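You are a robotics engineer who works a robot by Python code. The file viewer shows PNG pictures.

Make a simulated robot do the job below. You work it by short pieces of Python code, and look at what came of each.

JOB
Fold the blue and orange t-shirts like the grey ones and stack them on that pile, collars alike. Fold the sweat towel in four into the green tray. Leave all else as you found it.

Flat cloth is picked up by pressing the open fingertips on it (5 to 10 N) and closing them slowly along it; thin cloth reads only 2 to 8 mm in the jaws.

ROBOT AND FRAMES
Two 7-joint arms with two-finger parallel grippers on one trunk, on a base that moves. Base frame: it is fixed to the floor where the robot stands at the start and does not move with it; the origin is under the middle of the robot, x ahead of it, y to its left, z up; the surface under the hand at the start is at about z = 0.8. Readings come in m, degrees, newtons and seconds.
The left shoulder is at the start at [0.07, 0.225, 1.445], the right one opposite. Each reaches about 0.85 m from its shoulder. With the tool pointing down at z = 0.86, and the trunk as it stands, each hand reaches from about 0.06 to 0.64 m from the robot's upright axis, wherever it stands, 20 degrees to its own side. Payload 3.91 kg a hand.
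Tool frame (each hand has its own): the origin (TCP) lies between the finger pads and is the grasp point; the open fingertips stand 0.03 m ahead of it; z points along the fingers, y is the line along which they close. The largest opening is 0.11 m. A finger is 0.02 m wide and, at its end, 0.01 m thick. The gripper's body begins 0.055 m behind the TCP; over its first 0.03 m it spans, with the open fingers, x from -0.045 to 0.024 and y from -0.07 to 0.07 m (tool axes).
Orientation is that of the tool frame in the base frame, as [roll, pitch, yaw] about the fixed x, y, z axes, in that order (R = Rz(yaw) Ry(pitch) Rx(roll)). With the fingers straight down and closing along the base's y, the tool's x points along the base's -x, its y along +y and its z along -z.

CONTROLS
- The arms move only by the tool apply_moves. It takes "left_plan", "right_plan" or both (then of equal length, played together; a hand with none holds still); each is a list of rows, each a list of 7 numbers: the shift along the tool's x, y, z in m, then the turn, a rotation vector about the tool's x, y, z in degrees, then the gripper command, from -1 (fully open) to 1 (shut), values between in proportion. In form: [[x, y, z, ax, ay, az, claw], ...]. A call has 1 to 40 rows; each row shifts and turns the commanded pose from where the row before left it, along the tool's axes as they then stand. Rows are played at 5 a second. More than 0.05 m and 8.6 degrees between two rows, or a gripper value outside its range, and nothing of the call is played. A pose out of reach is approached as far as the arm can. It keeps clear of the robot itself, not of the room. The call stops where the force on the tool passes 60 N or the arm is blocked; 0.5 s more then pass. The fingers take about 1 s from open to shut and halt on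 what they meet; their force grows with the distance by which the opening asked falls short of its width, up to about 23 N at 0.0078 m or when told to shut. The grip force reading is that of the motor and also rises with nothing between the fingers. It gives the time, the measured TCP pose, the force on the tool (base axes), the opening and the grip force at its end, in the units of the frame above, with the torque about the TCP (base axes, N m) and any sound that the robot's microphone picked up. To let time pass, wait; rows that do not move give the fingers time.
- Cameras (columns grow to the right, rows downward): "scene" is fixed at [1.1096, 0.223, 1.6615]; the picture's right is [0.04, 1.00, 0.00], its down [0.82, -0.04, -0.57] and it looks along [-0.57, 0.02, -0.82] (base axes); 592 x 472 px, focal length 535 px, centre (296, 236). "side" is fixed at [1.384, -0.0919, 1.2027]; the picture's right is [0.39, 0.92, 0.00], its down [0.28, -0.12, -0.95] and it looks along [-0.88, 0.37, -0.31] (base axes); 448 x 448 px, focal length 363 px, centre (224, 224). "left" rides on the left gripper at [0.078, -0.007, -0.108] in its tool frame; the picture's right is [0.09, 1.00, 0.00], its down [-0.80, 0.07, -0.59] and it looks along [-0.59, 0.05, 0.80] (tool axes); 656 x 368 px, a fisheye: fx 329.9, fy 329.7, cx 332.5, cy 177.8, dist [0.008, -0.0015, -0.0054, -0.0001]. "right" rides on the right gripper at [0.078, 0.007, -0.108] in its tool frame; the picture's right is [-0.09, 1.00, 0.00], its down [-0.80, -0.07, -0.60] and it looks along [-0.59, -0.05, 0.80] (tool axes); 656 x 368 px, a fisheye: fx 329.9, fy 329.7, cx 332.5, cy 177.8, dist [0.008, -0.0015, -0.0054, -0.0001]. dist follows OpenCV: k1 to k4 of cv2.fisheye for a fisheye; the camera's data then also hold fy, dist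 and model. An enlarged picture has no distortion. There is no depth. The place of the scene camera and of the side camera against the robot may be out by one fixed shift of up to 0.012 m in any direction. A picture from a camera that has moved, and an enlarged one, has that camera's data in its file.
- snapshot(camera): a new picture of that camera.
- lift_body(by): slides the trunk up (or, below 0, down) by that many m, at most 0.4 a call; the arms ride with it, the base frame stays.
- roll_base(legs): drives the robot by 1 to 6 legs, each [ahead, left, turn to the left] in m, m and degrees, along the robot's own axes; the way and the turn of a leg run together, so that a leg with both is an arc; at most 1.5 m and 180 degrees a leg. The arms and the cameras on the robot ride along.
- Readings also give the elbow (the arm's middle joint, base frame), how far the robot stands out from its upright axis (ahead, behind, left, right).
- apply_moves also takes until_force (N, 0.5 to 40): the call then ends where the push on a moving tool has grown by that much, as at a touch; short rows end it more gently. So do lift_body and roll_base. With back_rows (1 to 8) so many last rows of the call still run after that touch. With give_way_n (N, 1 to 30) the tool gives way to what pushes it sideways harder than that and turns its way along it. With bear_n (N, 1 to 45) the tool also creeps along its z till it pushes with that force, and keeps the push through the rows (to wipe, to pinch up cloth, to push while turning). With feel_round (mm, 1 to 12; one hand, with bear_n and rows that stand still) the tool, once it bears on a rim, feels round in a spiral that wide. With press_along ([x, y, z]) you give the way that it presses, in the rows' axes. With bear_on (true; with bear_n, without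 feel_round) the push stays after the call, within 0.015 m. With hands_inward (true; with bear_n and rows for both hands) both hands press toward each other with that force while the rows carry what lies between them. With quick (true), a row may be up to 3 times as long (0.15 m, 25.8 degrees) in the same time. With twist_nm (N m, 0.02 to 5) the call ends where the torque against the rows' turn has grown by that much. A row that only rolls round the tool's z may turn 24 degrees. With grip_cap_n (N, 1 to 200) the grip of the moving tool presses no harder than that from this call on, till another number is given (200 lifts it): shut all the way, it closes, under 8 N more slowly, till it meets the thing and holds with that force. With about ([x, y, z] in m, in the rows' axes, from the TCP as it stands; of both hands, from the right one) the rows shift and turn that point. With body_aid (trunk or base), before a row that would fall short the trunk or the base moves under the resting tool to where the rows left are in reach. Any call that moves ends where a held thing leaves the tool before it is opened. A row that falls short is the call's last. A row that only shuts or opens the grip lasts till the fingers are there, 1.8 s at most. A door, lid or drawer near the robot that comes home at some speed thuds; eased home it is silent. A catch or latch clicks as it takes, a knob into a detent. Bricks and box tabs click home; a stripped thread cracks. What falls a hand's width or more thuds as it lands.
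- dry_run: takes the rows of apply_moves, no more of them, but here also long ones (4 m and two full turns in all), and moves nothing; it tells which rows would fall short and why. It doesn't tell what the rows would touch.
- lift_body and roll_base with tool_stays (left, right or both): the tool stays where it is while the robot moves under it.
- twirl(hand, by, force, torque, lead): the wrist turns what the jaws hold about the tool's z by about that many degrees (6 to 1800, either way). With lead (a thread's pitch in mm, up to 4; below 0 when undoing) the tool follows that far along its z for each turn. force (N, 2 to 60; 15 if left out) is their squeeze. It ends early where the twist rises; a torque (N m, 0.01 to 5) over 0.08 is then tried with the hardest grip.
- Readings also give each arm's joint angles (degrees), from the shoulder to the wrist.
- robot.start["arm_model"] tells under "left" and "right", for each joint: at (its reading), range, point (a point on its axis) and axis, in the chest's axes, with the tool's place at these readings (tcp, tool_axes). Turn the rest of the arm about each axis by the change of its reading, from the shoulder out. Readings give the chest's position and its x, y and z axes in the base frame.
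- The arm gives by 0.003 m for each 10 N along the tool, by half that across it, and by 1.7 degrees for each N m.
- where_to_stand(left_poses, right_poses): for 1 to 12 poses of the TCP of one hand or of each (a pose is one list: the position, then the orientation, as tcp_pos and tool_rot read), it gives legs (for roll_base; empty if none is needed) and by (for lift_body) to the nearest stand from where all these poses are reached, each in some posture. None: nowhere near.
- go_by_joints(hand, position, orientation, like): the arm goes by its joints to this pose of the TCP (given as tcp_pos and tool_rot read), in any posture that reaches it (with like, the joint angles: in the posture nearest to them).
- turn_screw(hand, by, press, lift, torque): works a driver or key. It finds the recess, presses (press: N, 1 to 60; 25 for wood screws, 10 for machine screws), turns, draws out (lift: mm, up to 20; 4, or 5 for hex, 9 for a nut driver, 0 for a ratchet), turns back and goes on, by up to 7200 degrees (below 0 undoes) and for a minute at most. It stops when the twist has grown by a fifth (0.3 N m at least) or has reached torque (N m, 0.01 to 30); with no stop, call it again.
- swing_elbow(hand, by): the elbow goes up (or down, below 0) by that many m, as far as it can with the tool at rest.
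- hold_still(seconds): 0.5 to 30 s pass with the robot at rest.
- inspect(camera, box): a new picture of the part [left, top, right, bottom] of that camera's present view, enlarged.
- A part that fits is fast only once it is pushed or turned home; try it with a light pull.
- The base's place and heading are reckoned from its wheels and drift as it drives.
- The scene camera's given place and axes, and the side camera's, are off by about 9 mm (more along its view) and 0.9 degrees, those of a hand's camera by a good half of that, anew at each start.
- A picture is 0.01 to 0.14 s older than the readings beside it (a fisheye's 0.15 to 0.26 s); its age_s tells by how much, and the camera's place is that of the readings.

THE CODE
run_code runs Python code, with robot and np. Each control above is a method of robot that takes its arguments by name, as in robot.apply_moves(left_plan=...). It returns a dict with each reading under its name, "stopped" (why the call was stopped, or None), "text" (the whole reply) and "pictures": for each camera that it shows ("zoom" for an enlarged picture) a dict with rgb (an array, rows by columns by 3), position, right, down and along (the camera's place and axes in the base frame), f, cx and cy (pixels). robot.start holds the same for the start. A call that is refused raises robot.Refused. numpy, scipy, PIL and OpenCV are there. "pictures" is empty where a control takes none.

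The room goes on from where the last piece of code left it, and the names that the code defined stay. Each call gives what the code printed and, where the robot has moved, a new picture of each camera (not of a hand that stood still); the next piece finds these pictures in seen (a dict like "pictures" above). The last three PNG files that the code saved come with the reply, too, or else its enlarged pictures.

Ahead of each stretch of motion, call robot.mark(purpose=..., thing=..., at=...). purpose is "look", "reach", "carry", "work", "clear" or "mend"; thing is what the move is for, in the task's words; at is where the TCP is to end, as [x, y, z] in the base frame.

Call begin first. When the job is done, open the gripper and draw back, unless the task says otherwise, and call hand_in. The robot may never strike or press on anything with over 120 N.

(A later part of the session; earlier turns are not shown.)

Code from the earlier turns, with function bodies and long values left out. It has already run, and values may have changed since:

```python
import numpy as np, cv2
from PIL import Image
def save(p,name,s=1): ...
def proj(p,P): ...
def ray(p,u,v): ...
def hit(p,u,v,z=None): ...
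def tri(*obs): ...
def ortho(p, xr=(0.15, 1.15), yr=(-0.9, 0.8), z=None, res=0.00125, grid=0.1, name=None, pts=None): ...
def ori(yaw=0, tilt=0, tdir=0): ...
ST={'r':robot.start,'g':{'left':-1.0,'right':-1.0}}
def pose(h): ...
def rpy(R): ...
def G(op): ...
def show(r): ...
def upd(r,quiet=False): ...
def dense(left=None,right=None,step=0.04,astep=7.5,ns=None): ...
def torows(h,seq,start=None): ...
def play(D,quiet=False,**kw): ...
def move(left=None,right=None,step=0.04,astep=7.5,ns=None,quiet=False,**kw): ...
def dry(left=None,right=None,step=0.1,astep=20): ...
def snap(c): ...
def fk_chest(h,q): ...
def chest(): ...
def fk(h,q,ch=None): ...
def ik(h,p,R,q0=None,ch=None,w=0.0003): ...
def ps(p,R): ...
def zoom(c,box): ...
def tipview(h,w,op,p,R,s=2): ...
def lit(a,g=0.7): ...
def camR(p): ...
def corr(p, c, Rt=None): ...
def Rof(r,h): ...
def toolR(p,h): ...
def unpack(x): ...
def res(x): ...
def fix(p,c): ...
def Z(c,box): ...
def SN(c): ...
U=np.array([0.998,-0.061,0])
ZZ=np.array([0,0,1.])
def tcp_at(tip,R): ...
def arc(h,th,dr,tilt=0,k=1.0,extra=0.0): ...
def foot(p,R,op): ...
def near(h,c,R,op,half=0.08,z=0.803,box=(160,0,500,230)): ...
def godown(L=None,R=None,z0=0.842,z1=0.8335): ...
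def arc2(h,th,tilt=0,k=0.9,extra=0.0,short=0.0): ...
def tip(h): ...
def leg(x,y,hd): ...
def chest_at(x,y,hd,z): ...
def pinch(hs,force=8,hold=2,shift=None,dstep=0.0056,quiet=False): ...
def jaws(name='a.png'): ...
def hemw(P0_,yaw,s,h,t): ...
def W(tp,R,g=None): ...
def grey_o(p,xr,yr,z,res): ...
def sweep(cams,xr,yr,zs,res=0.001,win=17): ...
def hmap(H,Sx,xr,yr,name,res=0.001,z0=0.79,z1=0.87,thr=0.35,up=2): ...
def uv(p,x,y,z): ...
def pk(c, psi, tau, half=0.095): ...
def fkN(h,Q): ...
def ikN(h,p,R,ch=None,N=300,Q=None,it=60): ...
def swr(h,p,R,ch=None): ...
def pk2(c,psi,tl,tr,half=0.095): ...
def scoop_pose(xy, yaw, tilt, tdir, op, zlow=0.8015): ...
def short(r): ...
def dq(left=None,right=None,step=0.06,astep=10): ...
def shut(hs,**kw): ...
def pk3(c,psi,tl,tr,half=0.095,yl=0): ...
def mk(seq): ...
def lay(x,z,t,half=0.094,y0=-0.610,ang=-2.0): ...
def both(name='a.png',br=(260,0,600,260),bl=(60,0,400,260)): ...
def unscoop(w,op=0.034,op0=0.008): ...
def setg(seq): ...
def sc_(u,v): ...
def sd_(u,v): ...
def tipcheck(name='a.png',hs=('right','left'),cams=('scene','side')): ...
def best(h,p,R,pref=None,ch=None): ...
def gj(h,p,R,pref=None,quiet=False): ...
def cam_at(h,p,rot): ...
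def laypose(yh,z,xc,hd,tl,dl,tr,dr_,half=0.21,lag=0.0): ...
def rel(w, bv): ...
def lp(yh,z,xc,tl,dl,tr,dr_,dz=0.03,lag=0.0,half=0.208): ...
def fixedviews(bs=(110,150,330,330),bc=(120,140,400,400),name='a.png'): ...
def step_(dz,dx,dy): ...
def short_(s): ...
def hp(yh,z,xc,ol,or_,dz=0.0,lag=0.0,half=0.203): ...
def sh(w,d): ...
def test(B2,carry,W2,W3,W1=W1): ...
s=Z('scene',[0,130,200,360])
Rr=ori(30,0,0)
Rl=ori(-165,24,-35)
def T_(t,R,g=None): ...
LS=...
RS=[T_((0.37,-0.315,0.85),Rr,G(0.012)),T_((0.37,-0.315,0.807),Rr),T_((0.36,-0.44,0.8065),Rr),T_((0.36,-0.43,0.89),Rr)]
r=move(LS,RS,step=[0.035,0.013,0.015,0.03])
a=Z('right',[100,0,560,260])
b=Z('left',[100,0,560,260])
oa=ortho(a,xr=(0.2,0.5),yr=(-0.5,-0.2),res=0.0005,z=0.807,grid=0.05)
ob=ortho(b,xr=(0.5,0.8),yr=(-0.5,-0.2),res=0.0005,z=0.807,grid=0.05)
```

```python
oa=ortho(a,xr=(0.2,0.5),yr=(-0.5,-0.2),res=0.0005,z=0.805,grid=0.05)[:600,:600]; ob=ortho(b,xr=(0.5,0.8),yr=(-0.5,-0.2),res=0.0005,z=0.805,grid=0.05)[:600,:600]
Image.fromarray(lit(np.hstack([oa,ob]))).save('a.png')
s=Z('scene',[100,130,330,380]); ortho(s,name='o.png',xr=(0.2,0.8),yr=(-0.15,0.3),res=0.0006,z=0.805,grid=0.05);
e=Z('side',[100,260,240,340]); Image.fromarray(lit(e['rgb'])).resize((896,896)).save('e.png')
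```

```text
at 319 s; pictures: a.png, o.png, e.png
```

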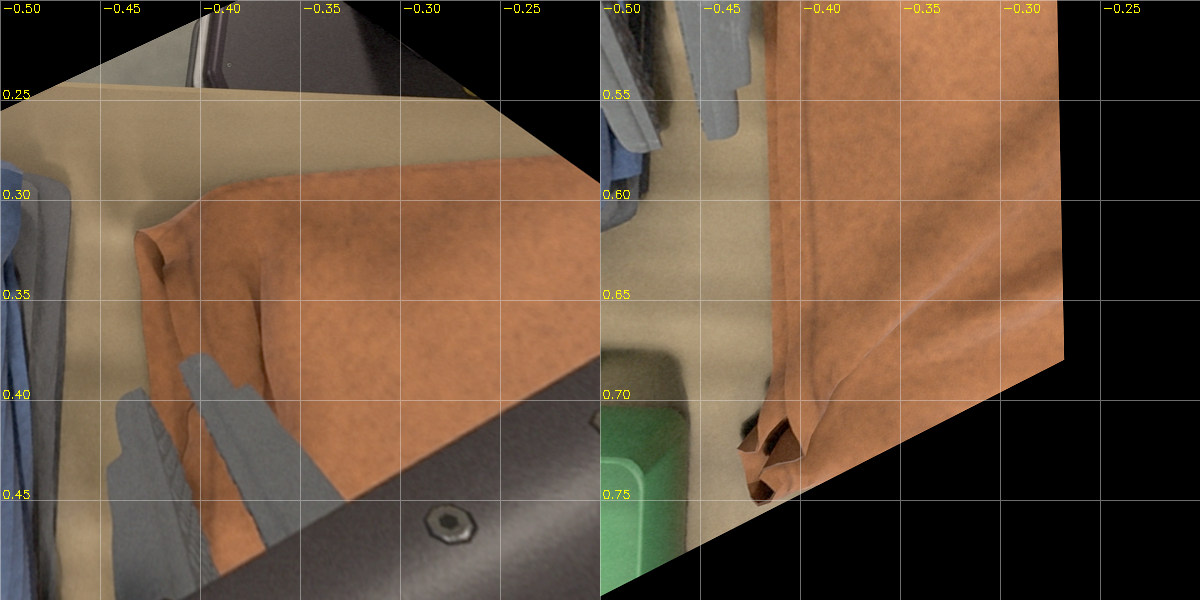

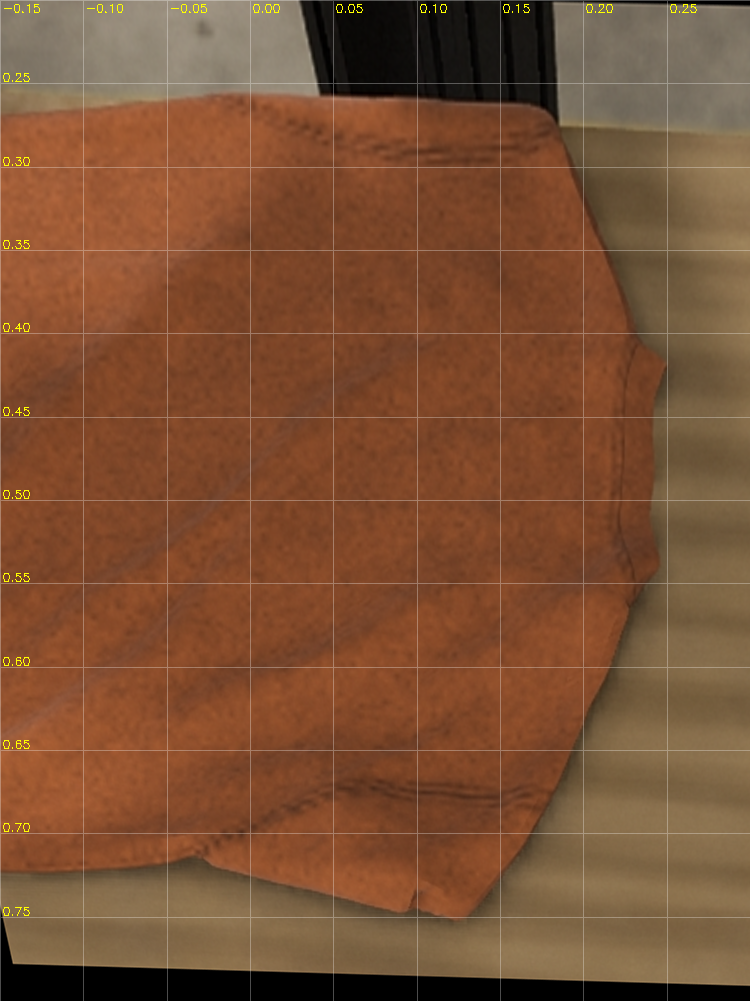

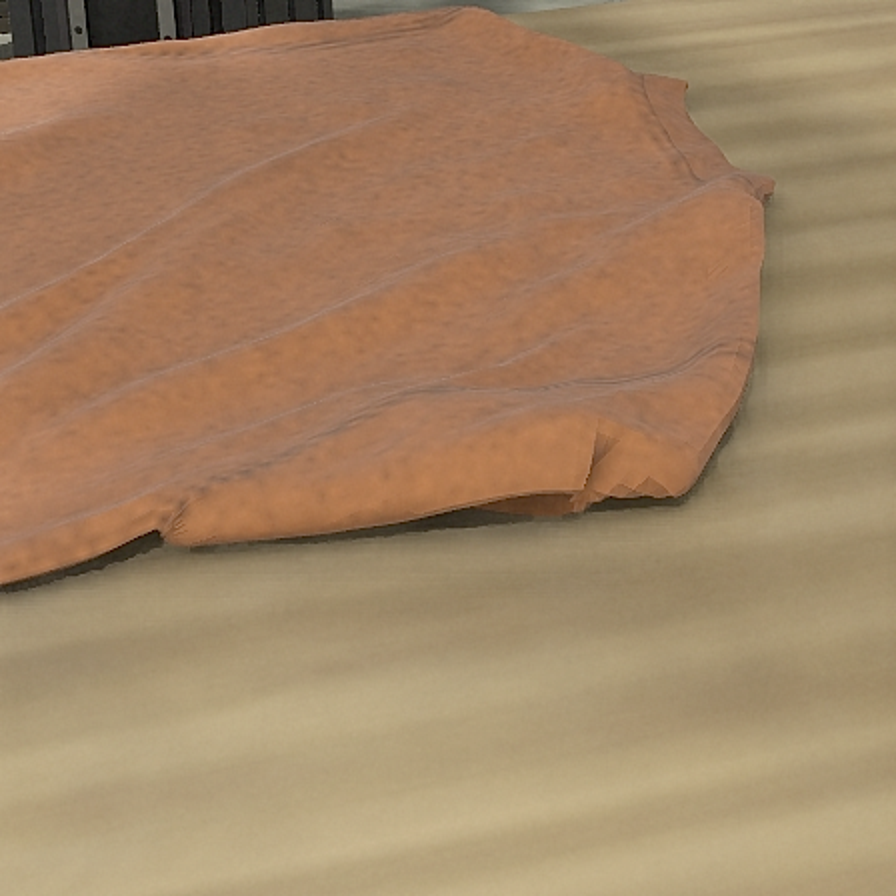

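```python
robot.mark(purpose='reach',thing='orange t-shirt far side',at=[0.709,0.12,0.8335])
r=upd(robot.roll_base(legs=[leg(0.15,-0.10,-3.5)]),True); print(r['stopped'],ST['r']['robot x, y, heading'])
PL=np.array([0.711,0.115]); PR=np.array([0.703,-0.385]); yl=-90+0; yr_=90+2
Rl=ori(yl); Rr=ori(yr_)
def arcw(p0,d,rad,angs,yaw,tilts,tdir,zb=0.806,short=0.0):
    # fingertip on an arc: starts at p0 (xy), fold line rad ahead along d
    c=np.array([p0[0],p0[1],0])+d*rad; out=[]
    for a_,t_ in zip(angs,tilts):
        a=np.radians(a_); rr=rad-short*a_/180
        R=ori(yaw,abs(t_),tdir if t_>=0 else tdir+180); out.append((tcp_at(c-d*rr*np.cos(a)+ZZ*(zb+rr*np.sin(a)),R),R))
    return out
LS=[((*PL,0.90),Rl,G(0.044)),((*PL,0.8335),)]; RS=[((*PR,0.90),Rr,G(0.044)),((*PR,0.8335),)]
LD=T_((0.86,0.155,0.825),ori(yl-4,18,0)); RD=T_((0.80,-0.345,0.825),ori(yr_-4,8,0))
d=-np.array([1,-0.03,0])
LA=arcw((0.86,0.155),d,0.105,[45,90,135,170],yl-4,[10,10,20,28],-2); RA=arcw((0.80,-0.345),d,0.068,[45,90,135,170],yr_-4,[5,10,20,28],-2)
print(dq(LS+[LD]+LA,RS+[RD]+RA))
```

```text
None [0.1499, -0.101, -2.8]
(18 rows) every row is in reach
at 321 s; pictures: scene, right, left, side
```

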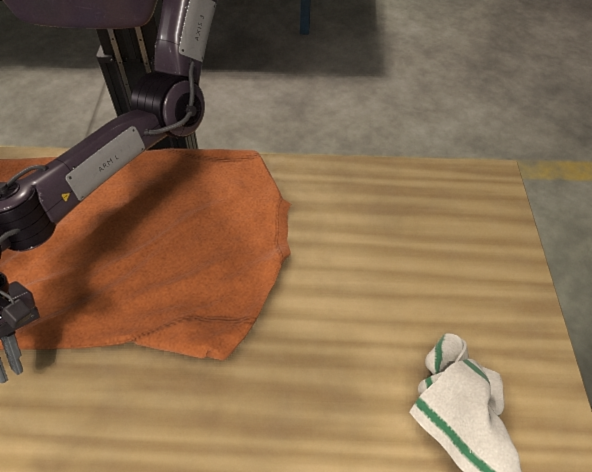

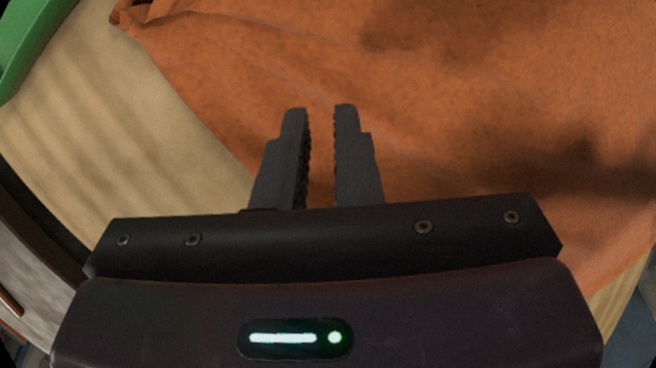

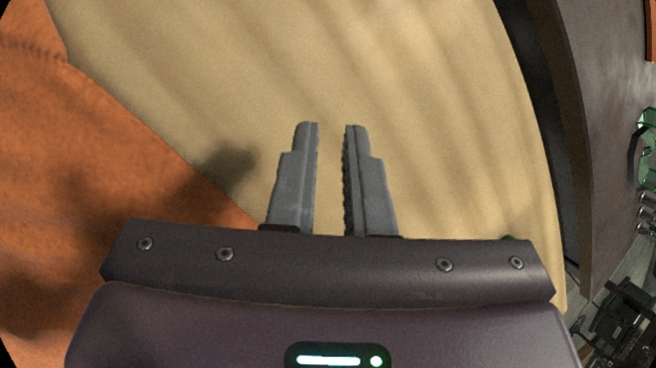

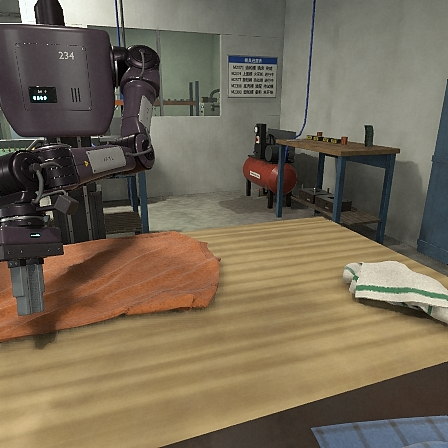

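```python
r=move([((*PL,0.895),Rl,G(0.044))],[((*PR,0.895),Rr,G(0.044))],step=0.04)
ia=near('right',(*PR,0.8),Rr,0.044,z=0.805); ib=near('left',(*PL,0.8),Rl,0.044,z=0.81)
Image.fromarray(lit(np.hstack([ia,ib]))).save('a.png')
```

```text
t 323.9 stopped: None
  left [0.7147, 0.1155, 0.8935] [-179.9, 0.1, 89.8] F [-1.2, 0.9, 0.8] op 0.0445 gf 0.1 q [20.6, 0.1, 3.6, 82.8, -4.4, -103.2, -86.2] el [0.355, 0.119, 1.022]
  right [0.7049, -0.3844, 0.8946] [-180.0, 0.0, -88.1] F [-0.7, 1.7, 0.4] op 0.0435 gf 0.0 q [93.7, 30.7, -126.5, 70.0, -57.9, 14.0, 37.4] el [0.465, -0.479, 1.302]
  base [0.15, -0.101, -2.8] chest [0.1551, -0.0976, 1.296]
   left joints allow a turn about the tool's z of: [140.0, -60.0] | right joints allow a turn about the tool's z of: [150.0, -220.0]
at 324 s; pictures: scene, right, left, side, a.png
```

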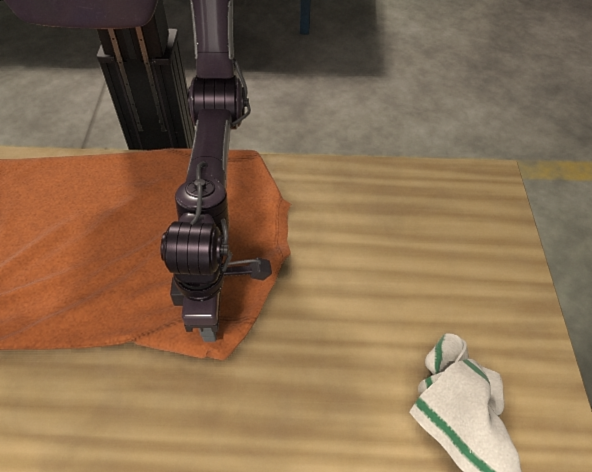

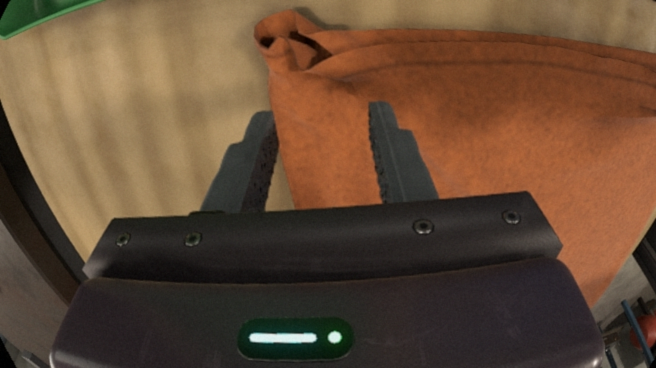

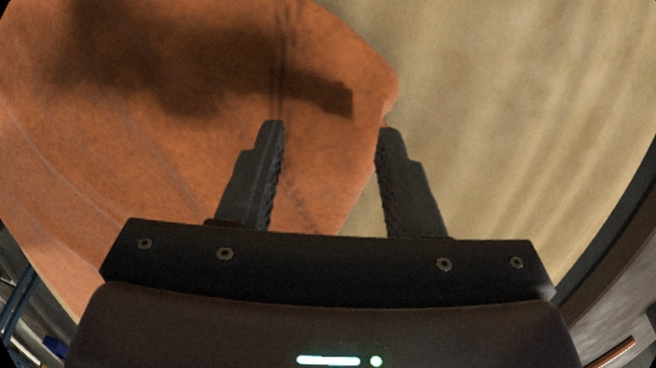

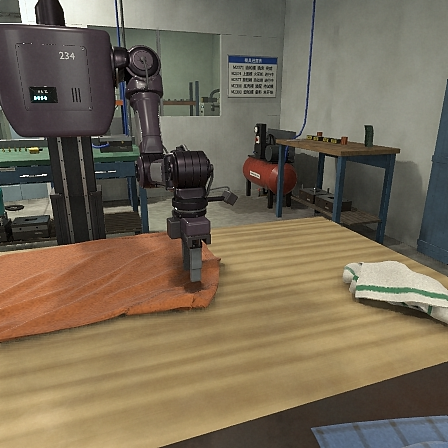

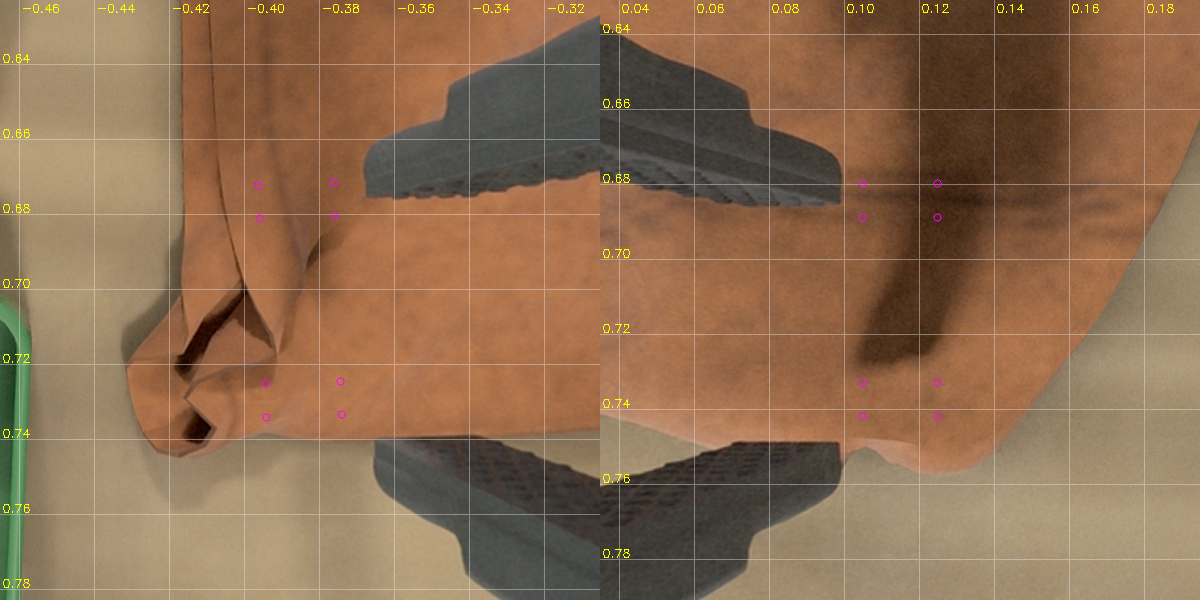

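```python
PR=np.array([0.701,-0.381]); PL=np.array([0.711,0.117])
r=move([((*PL,0.862),Rl,G(0.044)),((*PL,0.845),),((*PL,0.836),)],[((*PR,0.86),Rr,G(0.044)),((*PR,0.842),),((*PR,0.8335),)],step=[0.035,0.0125,0.0045],quiet=True)
print(ST['r']['left_contact_force'],ST['r']['right_contact_force'])
r=pinch(['left','right'],shift={'left':(-1,0,0),'right':(-1,0,0)})
pl,_=pose('left'); pr,_=pose('right')
robot.mark(purpose='work',thing='orange t-shirt far side fold',at=[0.64,0.16,0.85])
r=move([(pl+ZZ*0.018+U*0.008,Rl,1.0)],[(pr+ZZ*0.018+U*0.008,Rr,1.0)],step=0.009)
both('a.png',br=(220,20,440,220),bl=(220,40,440,240));
```

```text
[0.7, -0.5, 2.4] [1.1, 0.6, 4.9]
t 328.9 stopped: None
  left [0.6915, 0.1171, 0.8339] [179.6, 0.1, 90.2] F [3.4, 0.0, 8.3] op 0.0067 gf 5.3 q [14.7, 0.3, 3.6, 80.7, -5.1, -94.8, -85.1] el [0.327, 0.122, 1.012]
  right [0.6804, -0.3812, 0.8335] [-179.8, 0.0, -87.9] F [4.6, 0.1, 7.1] op 0.0071 gf 3.8 q [84.5, 31.6, -122.9, 68.7, -54.4, 7.6, 35.7] el [0.46, -0.482, 1.261]
  base [0.15, -0.101, -2.8] chest [0.1533, -0.0974, 1.2966]
   left joints allow a turn about the tool's z of: [150.0, -90.0] | right joints allow a turn about the tool's z of: [160.0, -220.0]
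t 330.1 stopped: None
  left [0.6981, 0.116, 0.8475] [-179.8, 0.1, 90.2] F [-1.0, 0.6, 0.9] op 0.0059 gf 3.5 q [16.3, 0.2, 3.6, 80.9, -5.2, -97.2, -85.0] el [0.335, 0.121, 1.014]
  right [0.687, -0.3816, 0.8473] [179.8, 0.0, -87.9] F [-0.1, 1.6, -1.5] op 0.0044 gf 23.1 q [86.0, 31.6, -122.4, 68.7, -56.2, 8.6, 35.4] el [0.461, -0.482, 1.268]
  base [0.1499, -0.101, -2.8] chest [0.1549, -0.0976, 1.2965]
   left joints allow a turn about the tool's z of: [150.0, -80.0] | right joints allow a turn about the tool's z of: [150.0, -220.0]
at 330 s; pictures: scene, right, left, side, a.png
```

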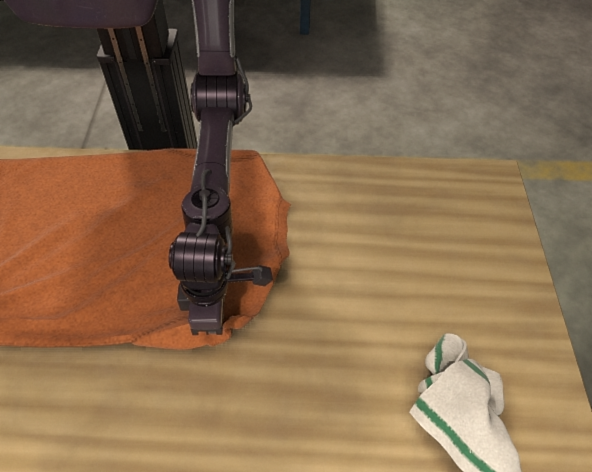

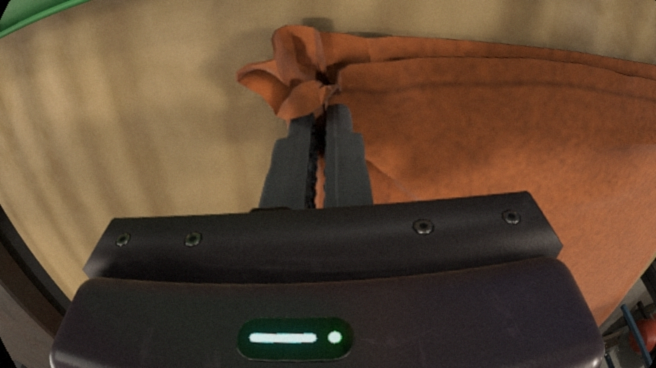

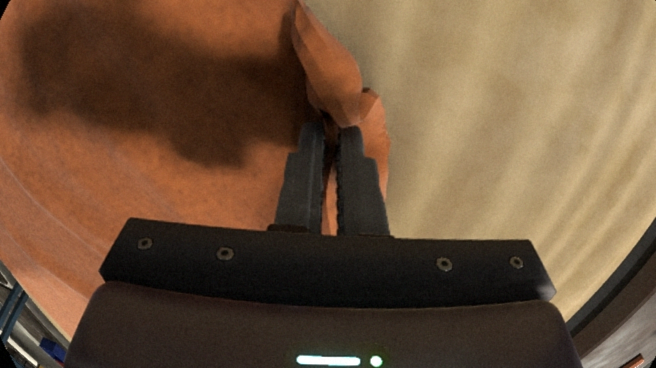

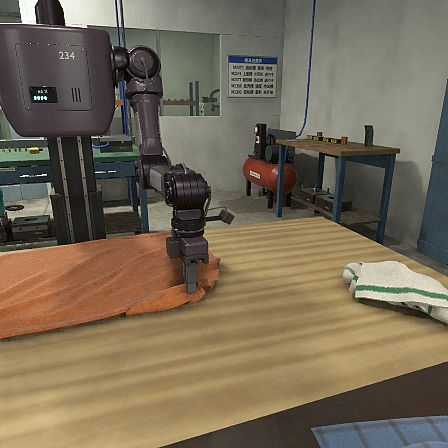

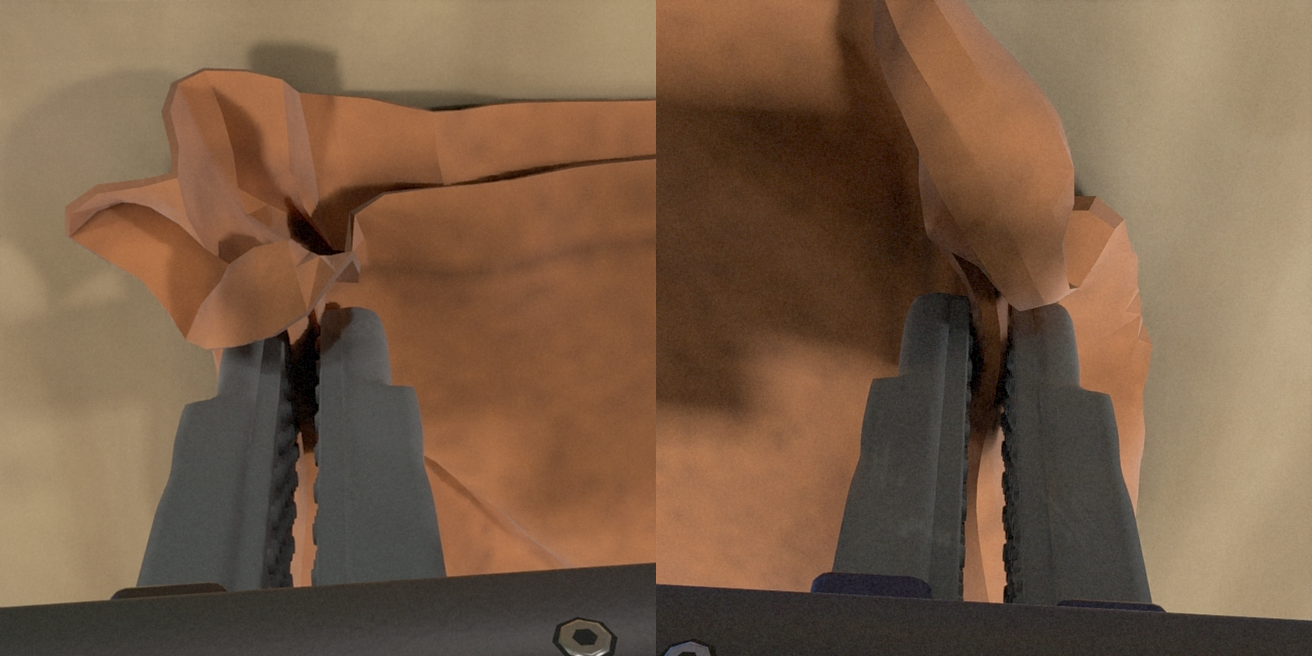

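```python
Rl2=ori(-95,10,0); Rr2=ori(87,5,0)
r=move([(pose('left')[0]+U*0.002,None,1.0),T_((0.84,0.15,0.822),Rl2,1.0)],[(pose('right')[0]+U*0.002,None,1.0),T_((0.775,-0.344,0.82),Rr2,1.0)],step=0.016,ns=[3,0])
s=SN('scene'); ortho(s,name='o.png',xr=(0.15,0.95),yr=(-0.45,0.45),res=0.001,z=0.805);
```

```text
t 333.6 stopped: None
  left [0.8352, 0.1504, 0.8507] [170.3, -1.0, 85.1] F [-1.2, 0.6, 0.6] op 0.0059 gf 3.1 q [40.0, 5.2, 3.6, 46.7, -8.7, -76.7, -89.2] el [0.44, 0.141, 1.081]
  right [0.7725, -0.3459, 0.8498] [-175.0, 0.2, -93.1] F [1.2, 1.1, 0.1] op 0.0044 gf 23.3 q [81.5, 16.0, -120.6, 43.7, -55.6, 14.1, 35.7] el [0.491, -0.407, 1.243]
  base [0.15, -0.101, -2.8] chest [0.156, -0.097, 1.2965]
   left joints allow a turn about the tool's z of: [150.0, -360.0] | right joints allow a turn about the tool's z of: [360.0, -220.0]
at 334 s; pictures: scene, right, left, side, o.png
```

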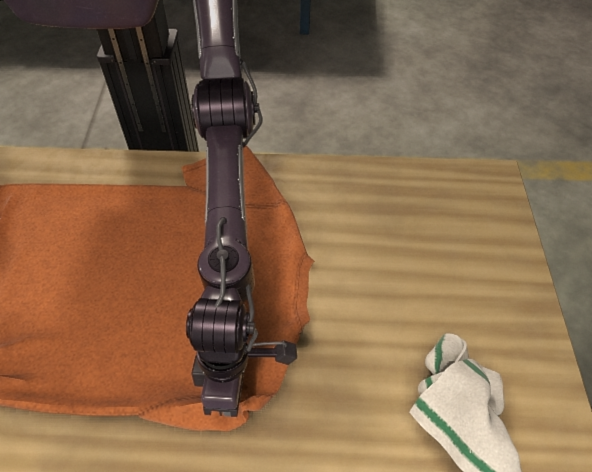

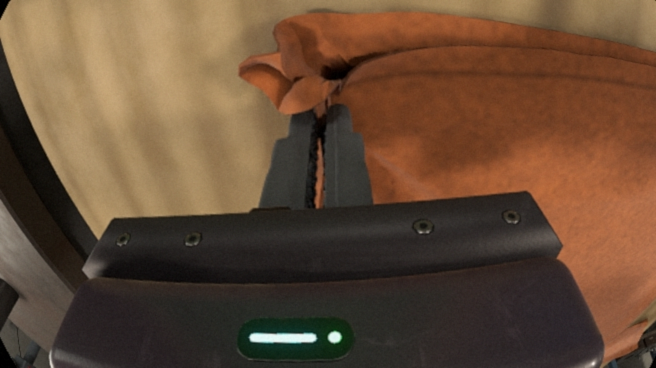

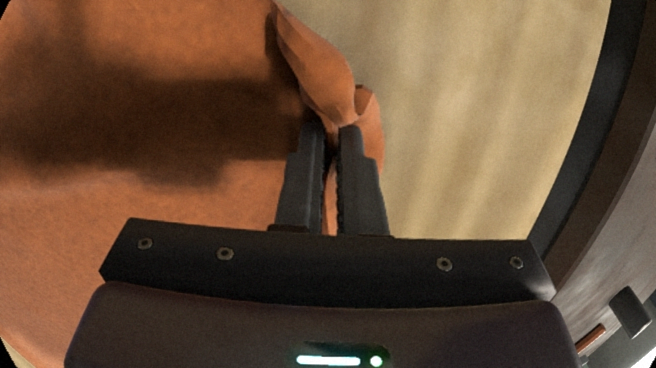

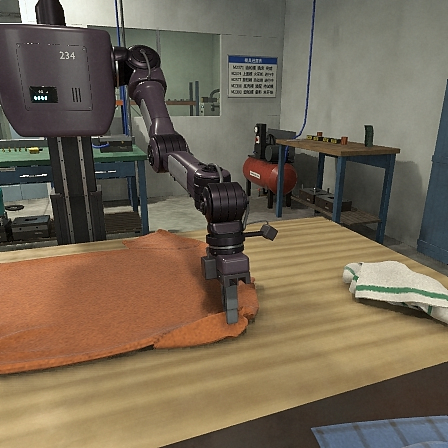

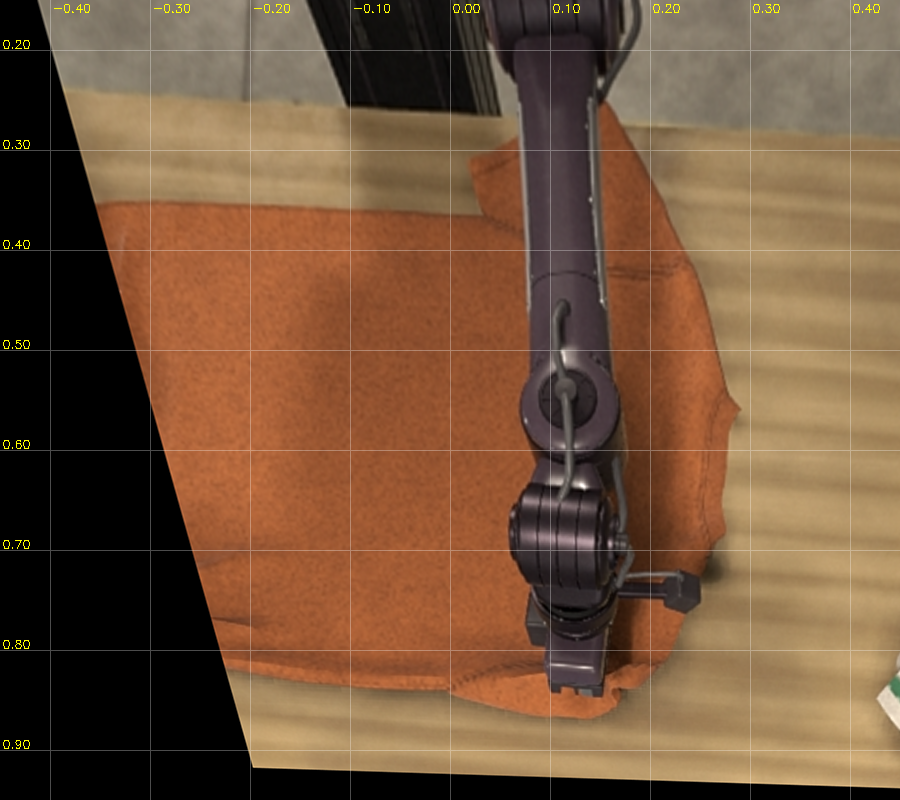

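```python
d=-np.array([1,-0.055,0]); d/=np.linalg.norm(d)
LA=arcw((0.842,0.15),d,0.10,[30,60,90,120,150,170],-93.5,[8,8,12,18,26,30],-3,zb=0.808,short=0.012)
RA=arcw((0.777,-0.344),d,0.066,[30,60,90,120,150,170],86.5,[6,8,12,18,26,30],-3,zb=0.808,short=0.012)
s_=dq(LA,RA); print(s_)
if 'every row' in s_:
    r=move(LA,RA,step=0.02); print(tip('left'),tip('right'))
    s=SN('scene'); ortho(s,name='o.png',xr=(0.15,0.95),yr=(-0.45,0.45),res=0.001,z=0.81);
    e=Z('side',[0,230,280,400]); Image.fromarray(lit(e['rgb'])).resize((896,896)).save('e.png')
```

```text
(6 rows) every row is in reach
t 337.9 stopped: None
  left [0.6389, 0.1609, 0.8499] [150.0, -0.4, 86.4] F [0.3, 0.2, 1.6] op 0.0057 gf 3.1 q [-11.3, -7.2, 16.2, 108.4, -13.4, -66.1, -95.2] el [0.19, 0.094, 1.0]
  right [0.6419, -0.3353, 0.8443] [-149.9, 0.4, -93.5] F [0.1, 0.0, 1.8] op 0.0044 gf 23.3 q [81.9, 47.1, -124.2, 102.4, -29.0, -35.9, 43.1] el [0.408, -0.545, 1.255]
  base [0.15, -0.101, -2.8] chest [0.153, -0.0977, 1.2964]
   left joints allow a turn about the tool's z of: [170.0, -10.0] | right joints allow a turn about the tool's z of: [280.0, -230.0]
[0.6539 0.1601 0.8239] [ 0.6569 -0.336   0.8183]
at 338 s; pictures: scene, right, left, side, o.png, e.png
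```

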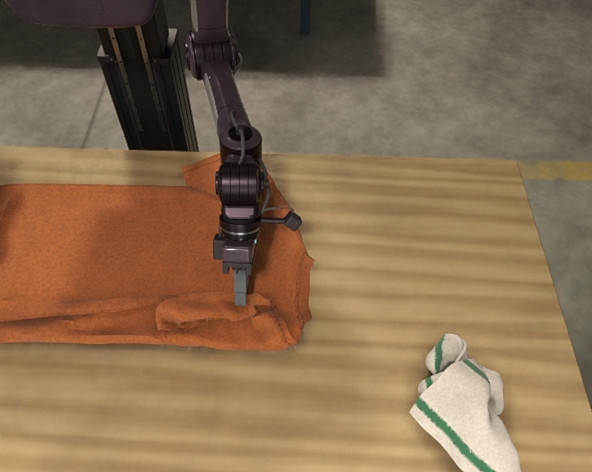

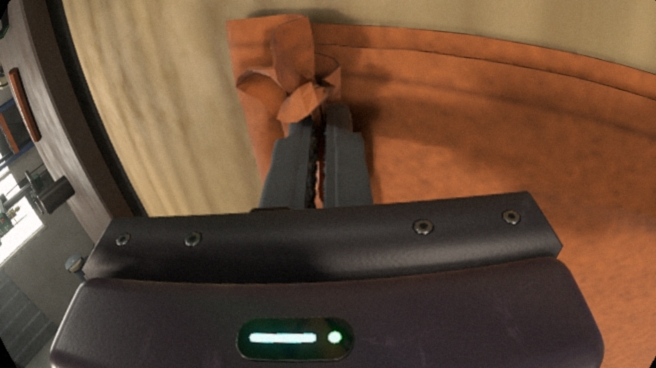

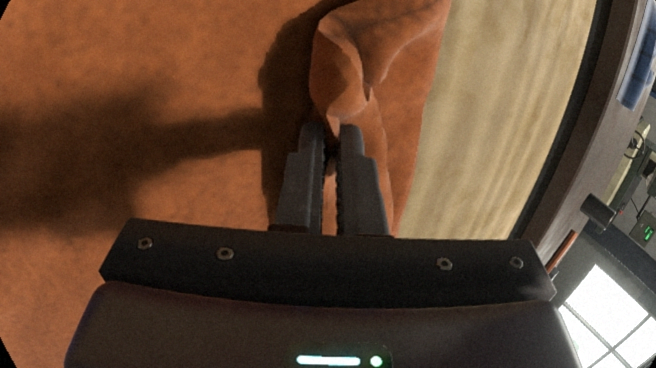

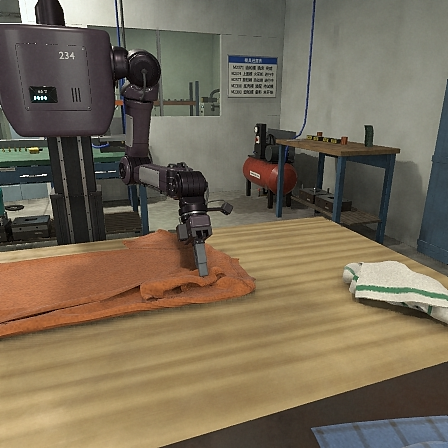

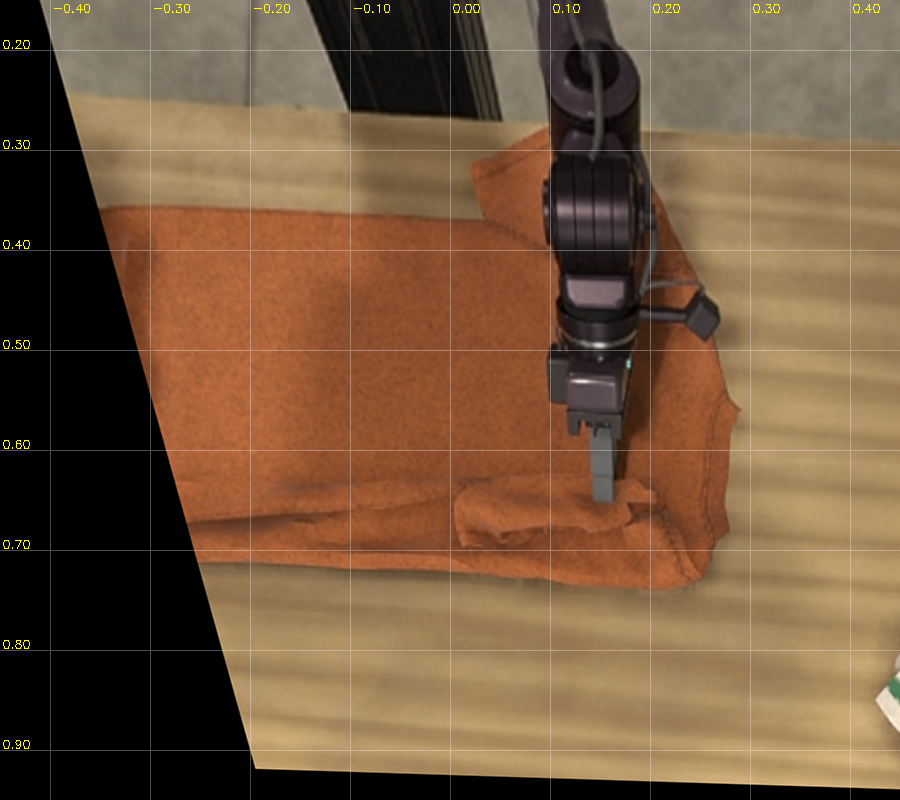

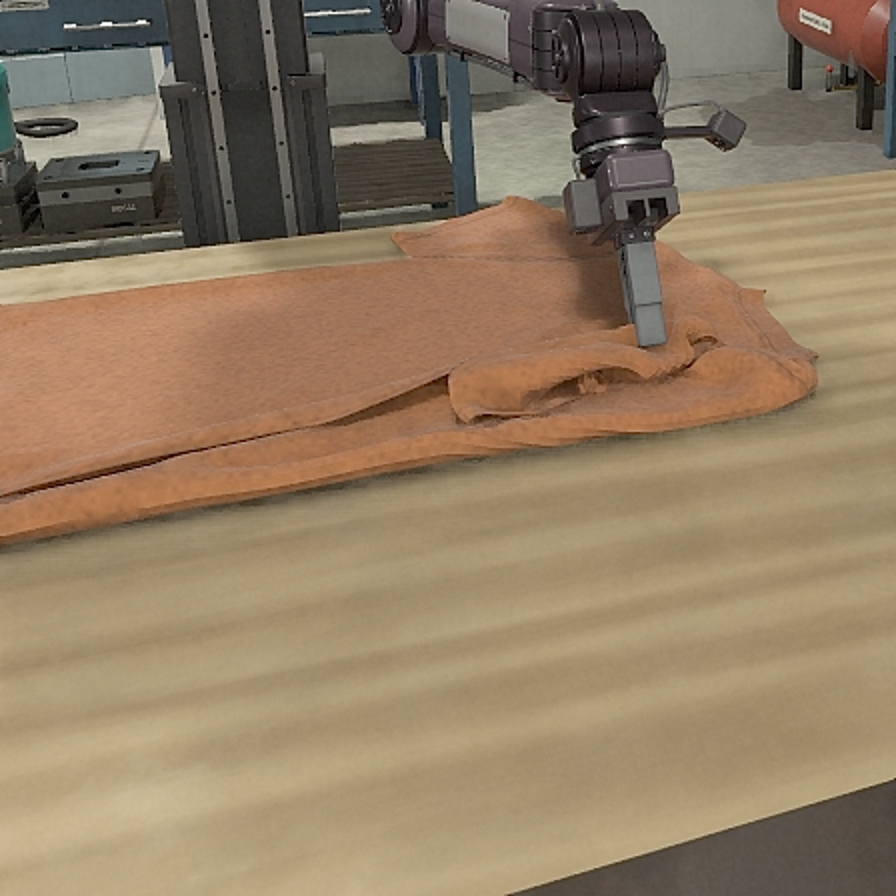

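```python
robot.mark(purpose='clear',thing='orange t-shirt far flap',at=[0.69,0.12,0.90])
def letgo(h,op=0.034,back=0.03,up=0.0):
    p,R=pose(h); yv=R[:,1] if R[2,1]>0 else -R[:,1]
    q=p+yv*0.004
    return [(q,R,G(op)),(q+ZZ*0.001,),(q-R[:,2]*back+ZZ*up,)]
Rl3=ori(-93.5,12,0); Rr3=ori(86.5,0,0)
r=move(letgo('left')+[T_((0.69,0.13,0.875),Rl3,G(0.012))],letgo('right')+[T_((0.69,-0.335,0.87),Rr3,G(0.012))],step=[0.02,0.02,0.015,0.03],ns=[2,2,2,3])
print(r['text'][-400:])
s=SN('scene'); ortho(s,name='o.png',xr=(0.15,0.95),yr=(-0.45,0.45),res=0.001,z=0.81);
both('a.png',br=(160,0,520,260),bl=(120,0,480,260));
```

```text
t 341.2 stopped: None
  left [0.6849, 0.1297, 0.9036] [168.0, -0.8, 86.2] F [-0.4, 1.9, 1.5] op 0.0118 gf 0.1 q [8.0, -0.8, 6.8, 99.7, -9.7, -95.4, -88.0] el [0.292, 0.119, 1.002]
  right [0.6908, -0.3346, 0.8991] [179.7, -0.1, -93.4] F [0.2, 0.7, 0.8] op 0.0124 gf 0.1 q [89.1, 30.3, -115.3, 73.6, -65.2, 6.2, 45.2] el [0.467, -0.475, 1.284]
  base [0.15, -0.101, -2.8] chest [0.1546, -0.0973, 1.296]
   left joints allow a turn about the tool's z of: [130.0, -80.0] | right joints allow a turn about the tool's z of: [140.0, -230.0]
 -0.475, 1.284]
left joints allow a turn about the tool's z of: [130.0, -80.0]
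right joints allow a turn about the tool's z of: [140.0, -230.0]
trunk travel left (down, up): [-0.792, 0.148]
robot x, y, heading: [0.15, -0.101, -2.8]
stands out: [0.61, 0.26, 0.36, 0.44]
chest position: [0.1546, -0.0973, 1.296]
chest axes: [[0.9985, -0.0543, -0.0043], [0.0543, 0.9985, 0.0002], [0.0043, -0.0004, 1.0]]
at 341 s; pictures: scene, right, left, side, o.png, a.png
```

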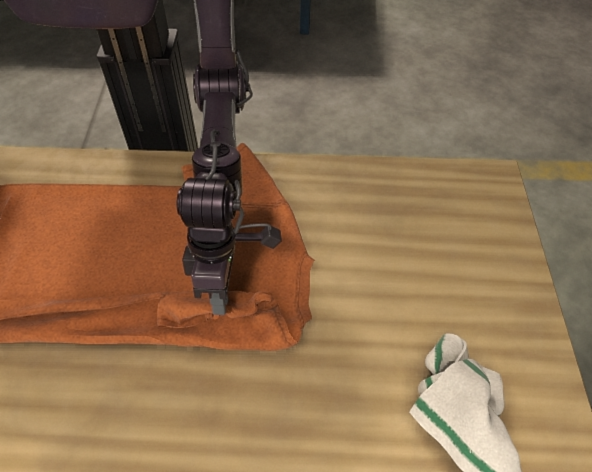

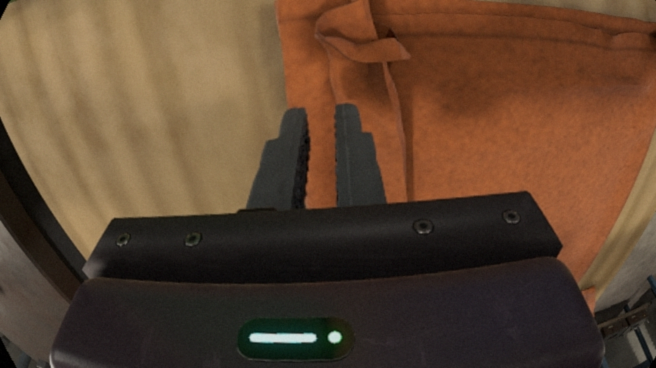

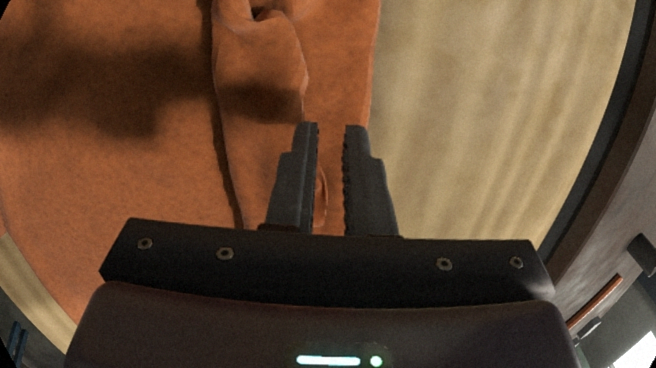

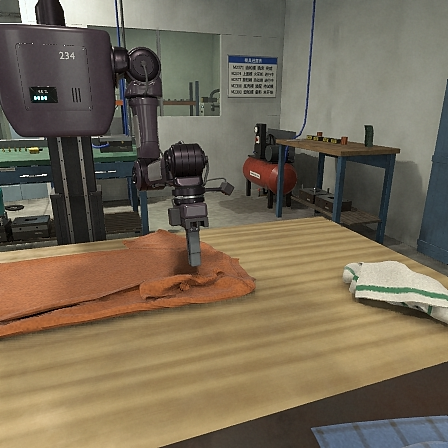

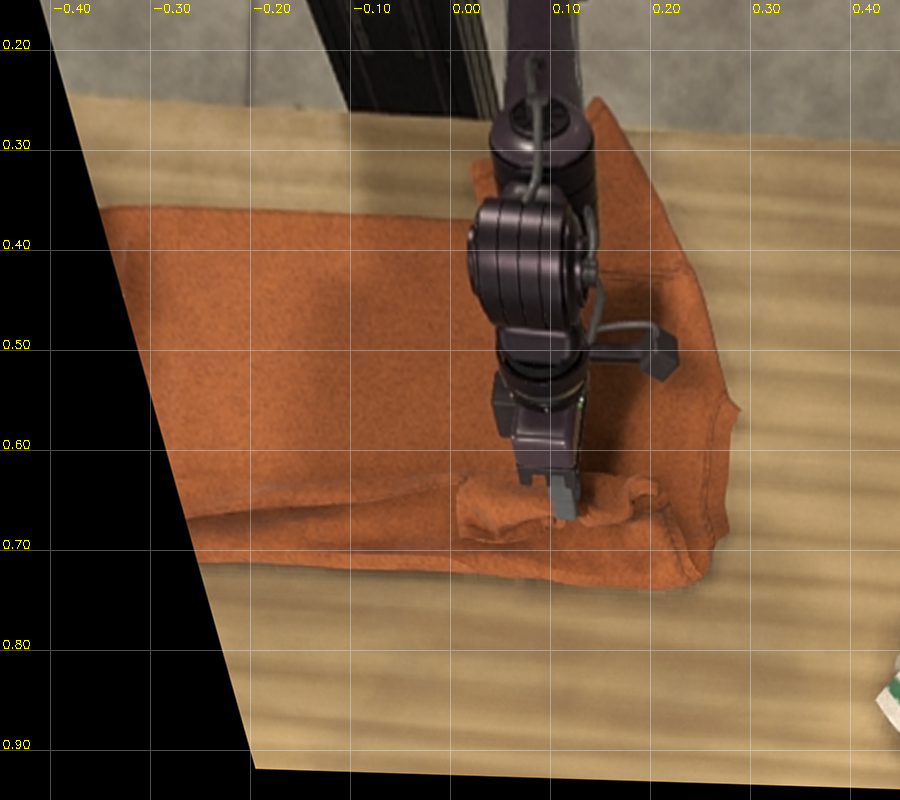

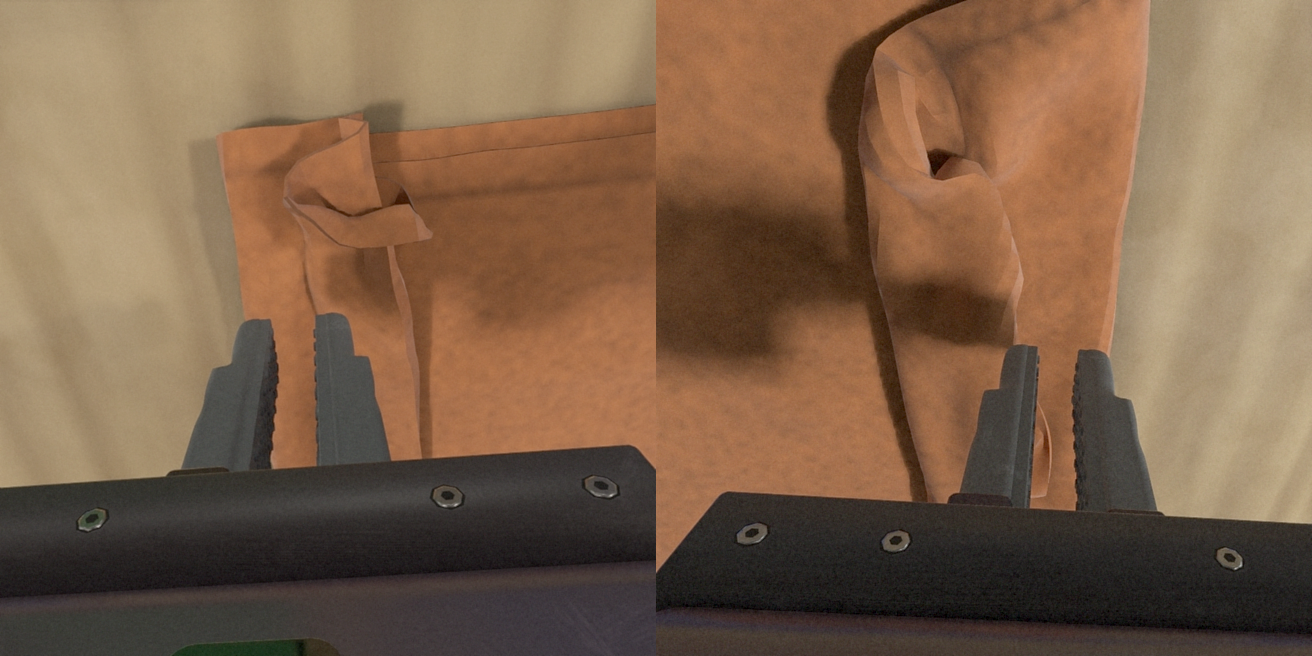

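```python
robot.mark(purpose='work',thing='orange t-shirt far flap, smooth flat',at=[0.54,0.125,0.89])
Rl4=ori(-93.5,15,0); Rr4=ori(86.5,5,0)
LS=[T_((0.713,0.115,0.84),Rl4,G(0.012)),T_((0.711,0.115,0.818),Rl4),T_((0.62,0.12,0.815),Rl4),T_((0.53,0.125,0.8115),Rl4),T_((0.51,0.125,0.875),Rl4)]
RS=[T_((0.694,-0.345,0.835),Rr4,G(0.012)),T_((0.692,-0.345,0.812),Rr4),T_((0.635,-0.345,0.810),Rr4),T_((0.575,-0.345,0.8085),Rr4),T_((0.555,-0.34,0.875),Rr4)]
s_=dq(LS,RS); print(s_)
if 'every row' in s_:
    r=move(LS,RS,step=[0.02,0.011,0.015,0.015,0.03])
    s=SN('scene'); ortho(s,name='o.png',xr=(0.15,0.95),yr=(-0.45,0.45),res=0.001,z=0.81);
    both('a.png',br=(60,0,520,260),bl=(180,0,640,260));
```

```text
(8 rows) every row is in reach
t 346.9 stopped: None
  left [0.5008, 0.1238, 0.9044] [165.1, -1.0, 86.7] F [0.1, 1.0, 0.9] op 0.0118 gf 0.1 q [-30.6, -4.5, 6.3, 133.6, -11.5, -87.7, -86.6] el [0.095, 0.11, 1.029]
  right [0.5521, -0.3403, 0.9048] [-174.9, 0.3, -93.5] F [0.1, 0.7, -0.8] op 0.0124 gf 0.0 q [90.5, 52.3, -116.6, 112.6, -62.4, -13.9, 58.0] el [0.392, -0.562, 1.289]
  base [0.15, -0.101, -2.8] chest [0.1521, -0.0978, 1.2963]
   left joints allow a turn about the tool's z of: [40.0, -310.0] | right joints allow a turn about the tool's z of: [120.0, -240.0]
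at 347 s; pictures: scene, right, left, side, o.png, a.png
```

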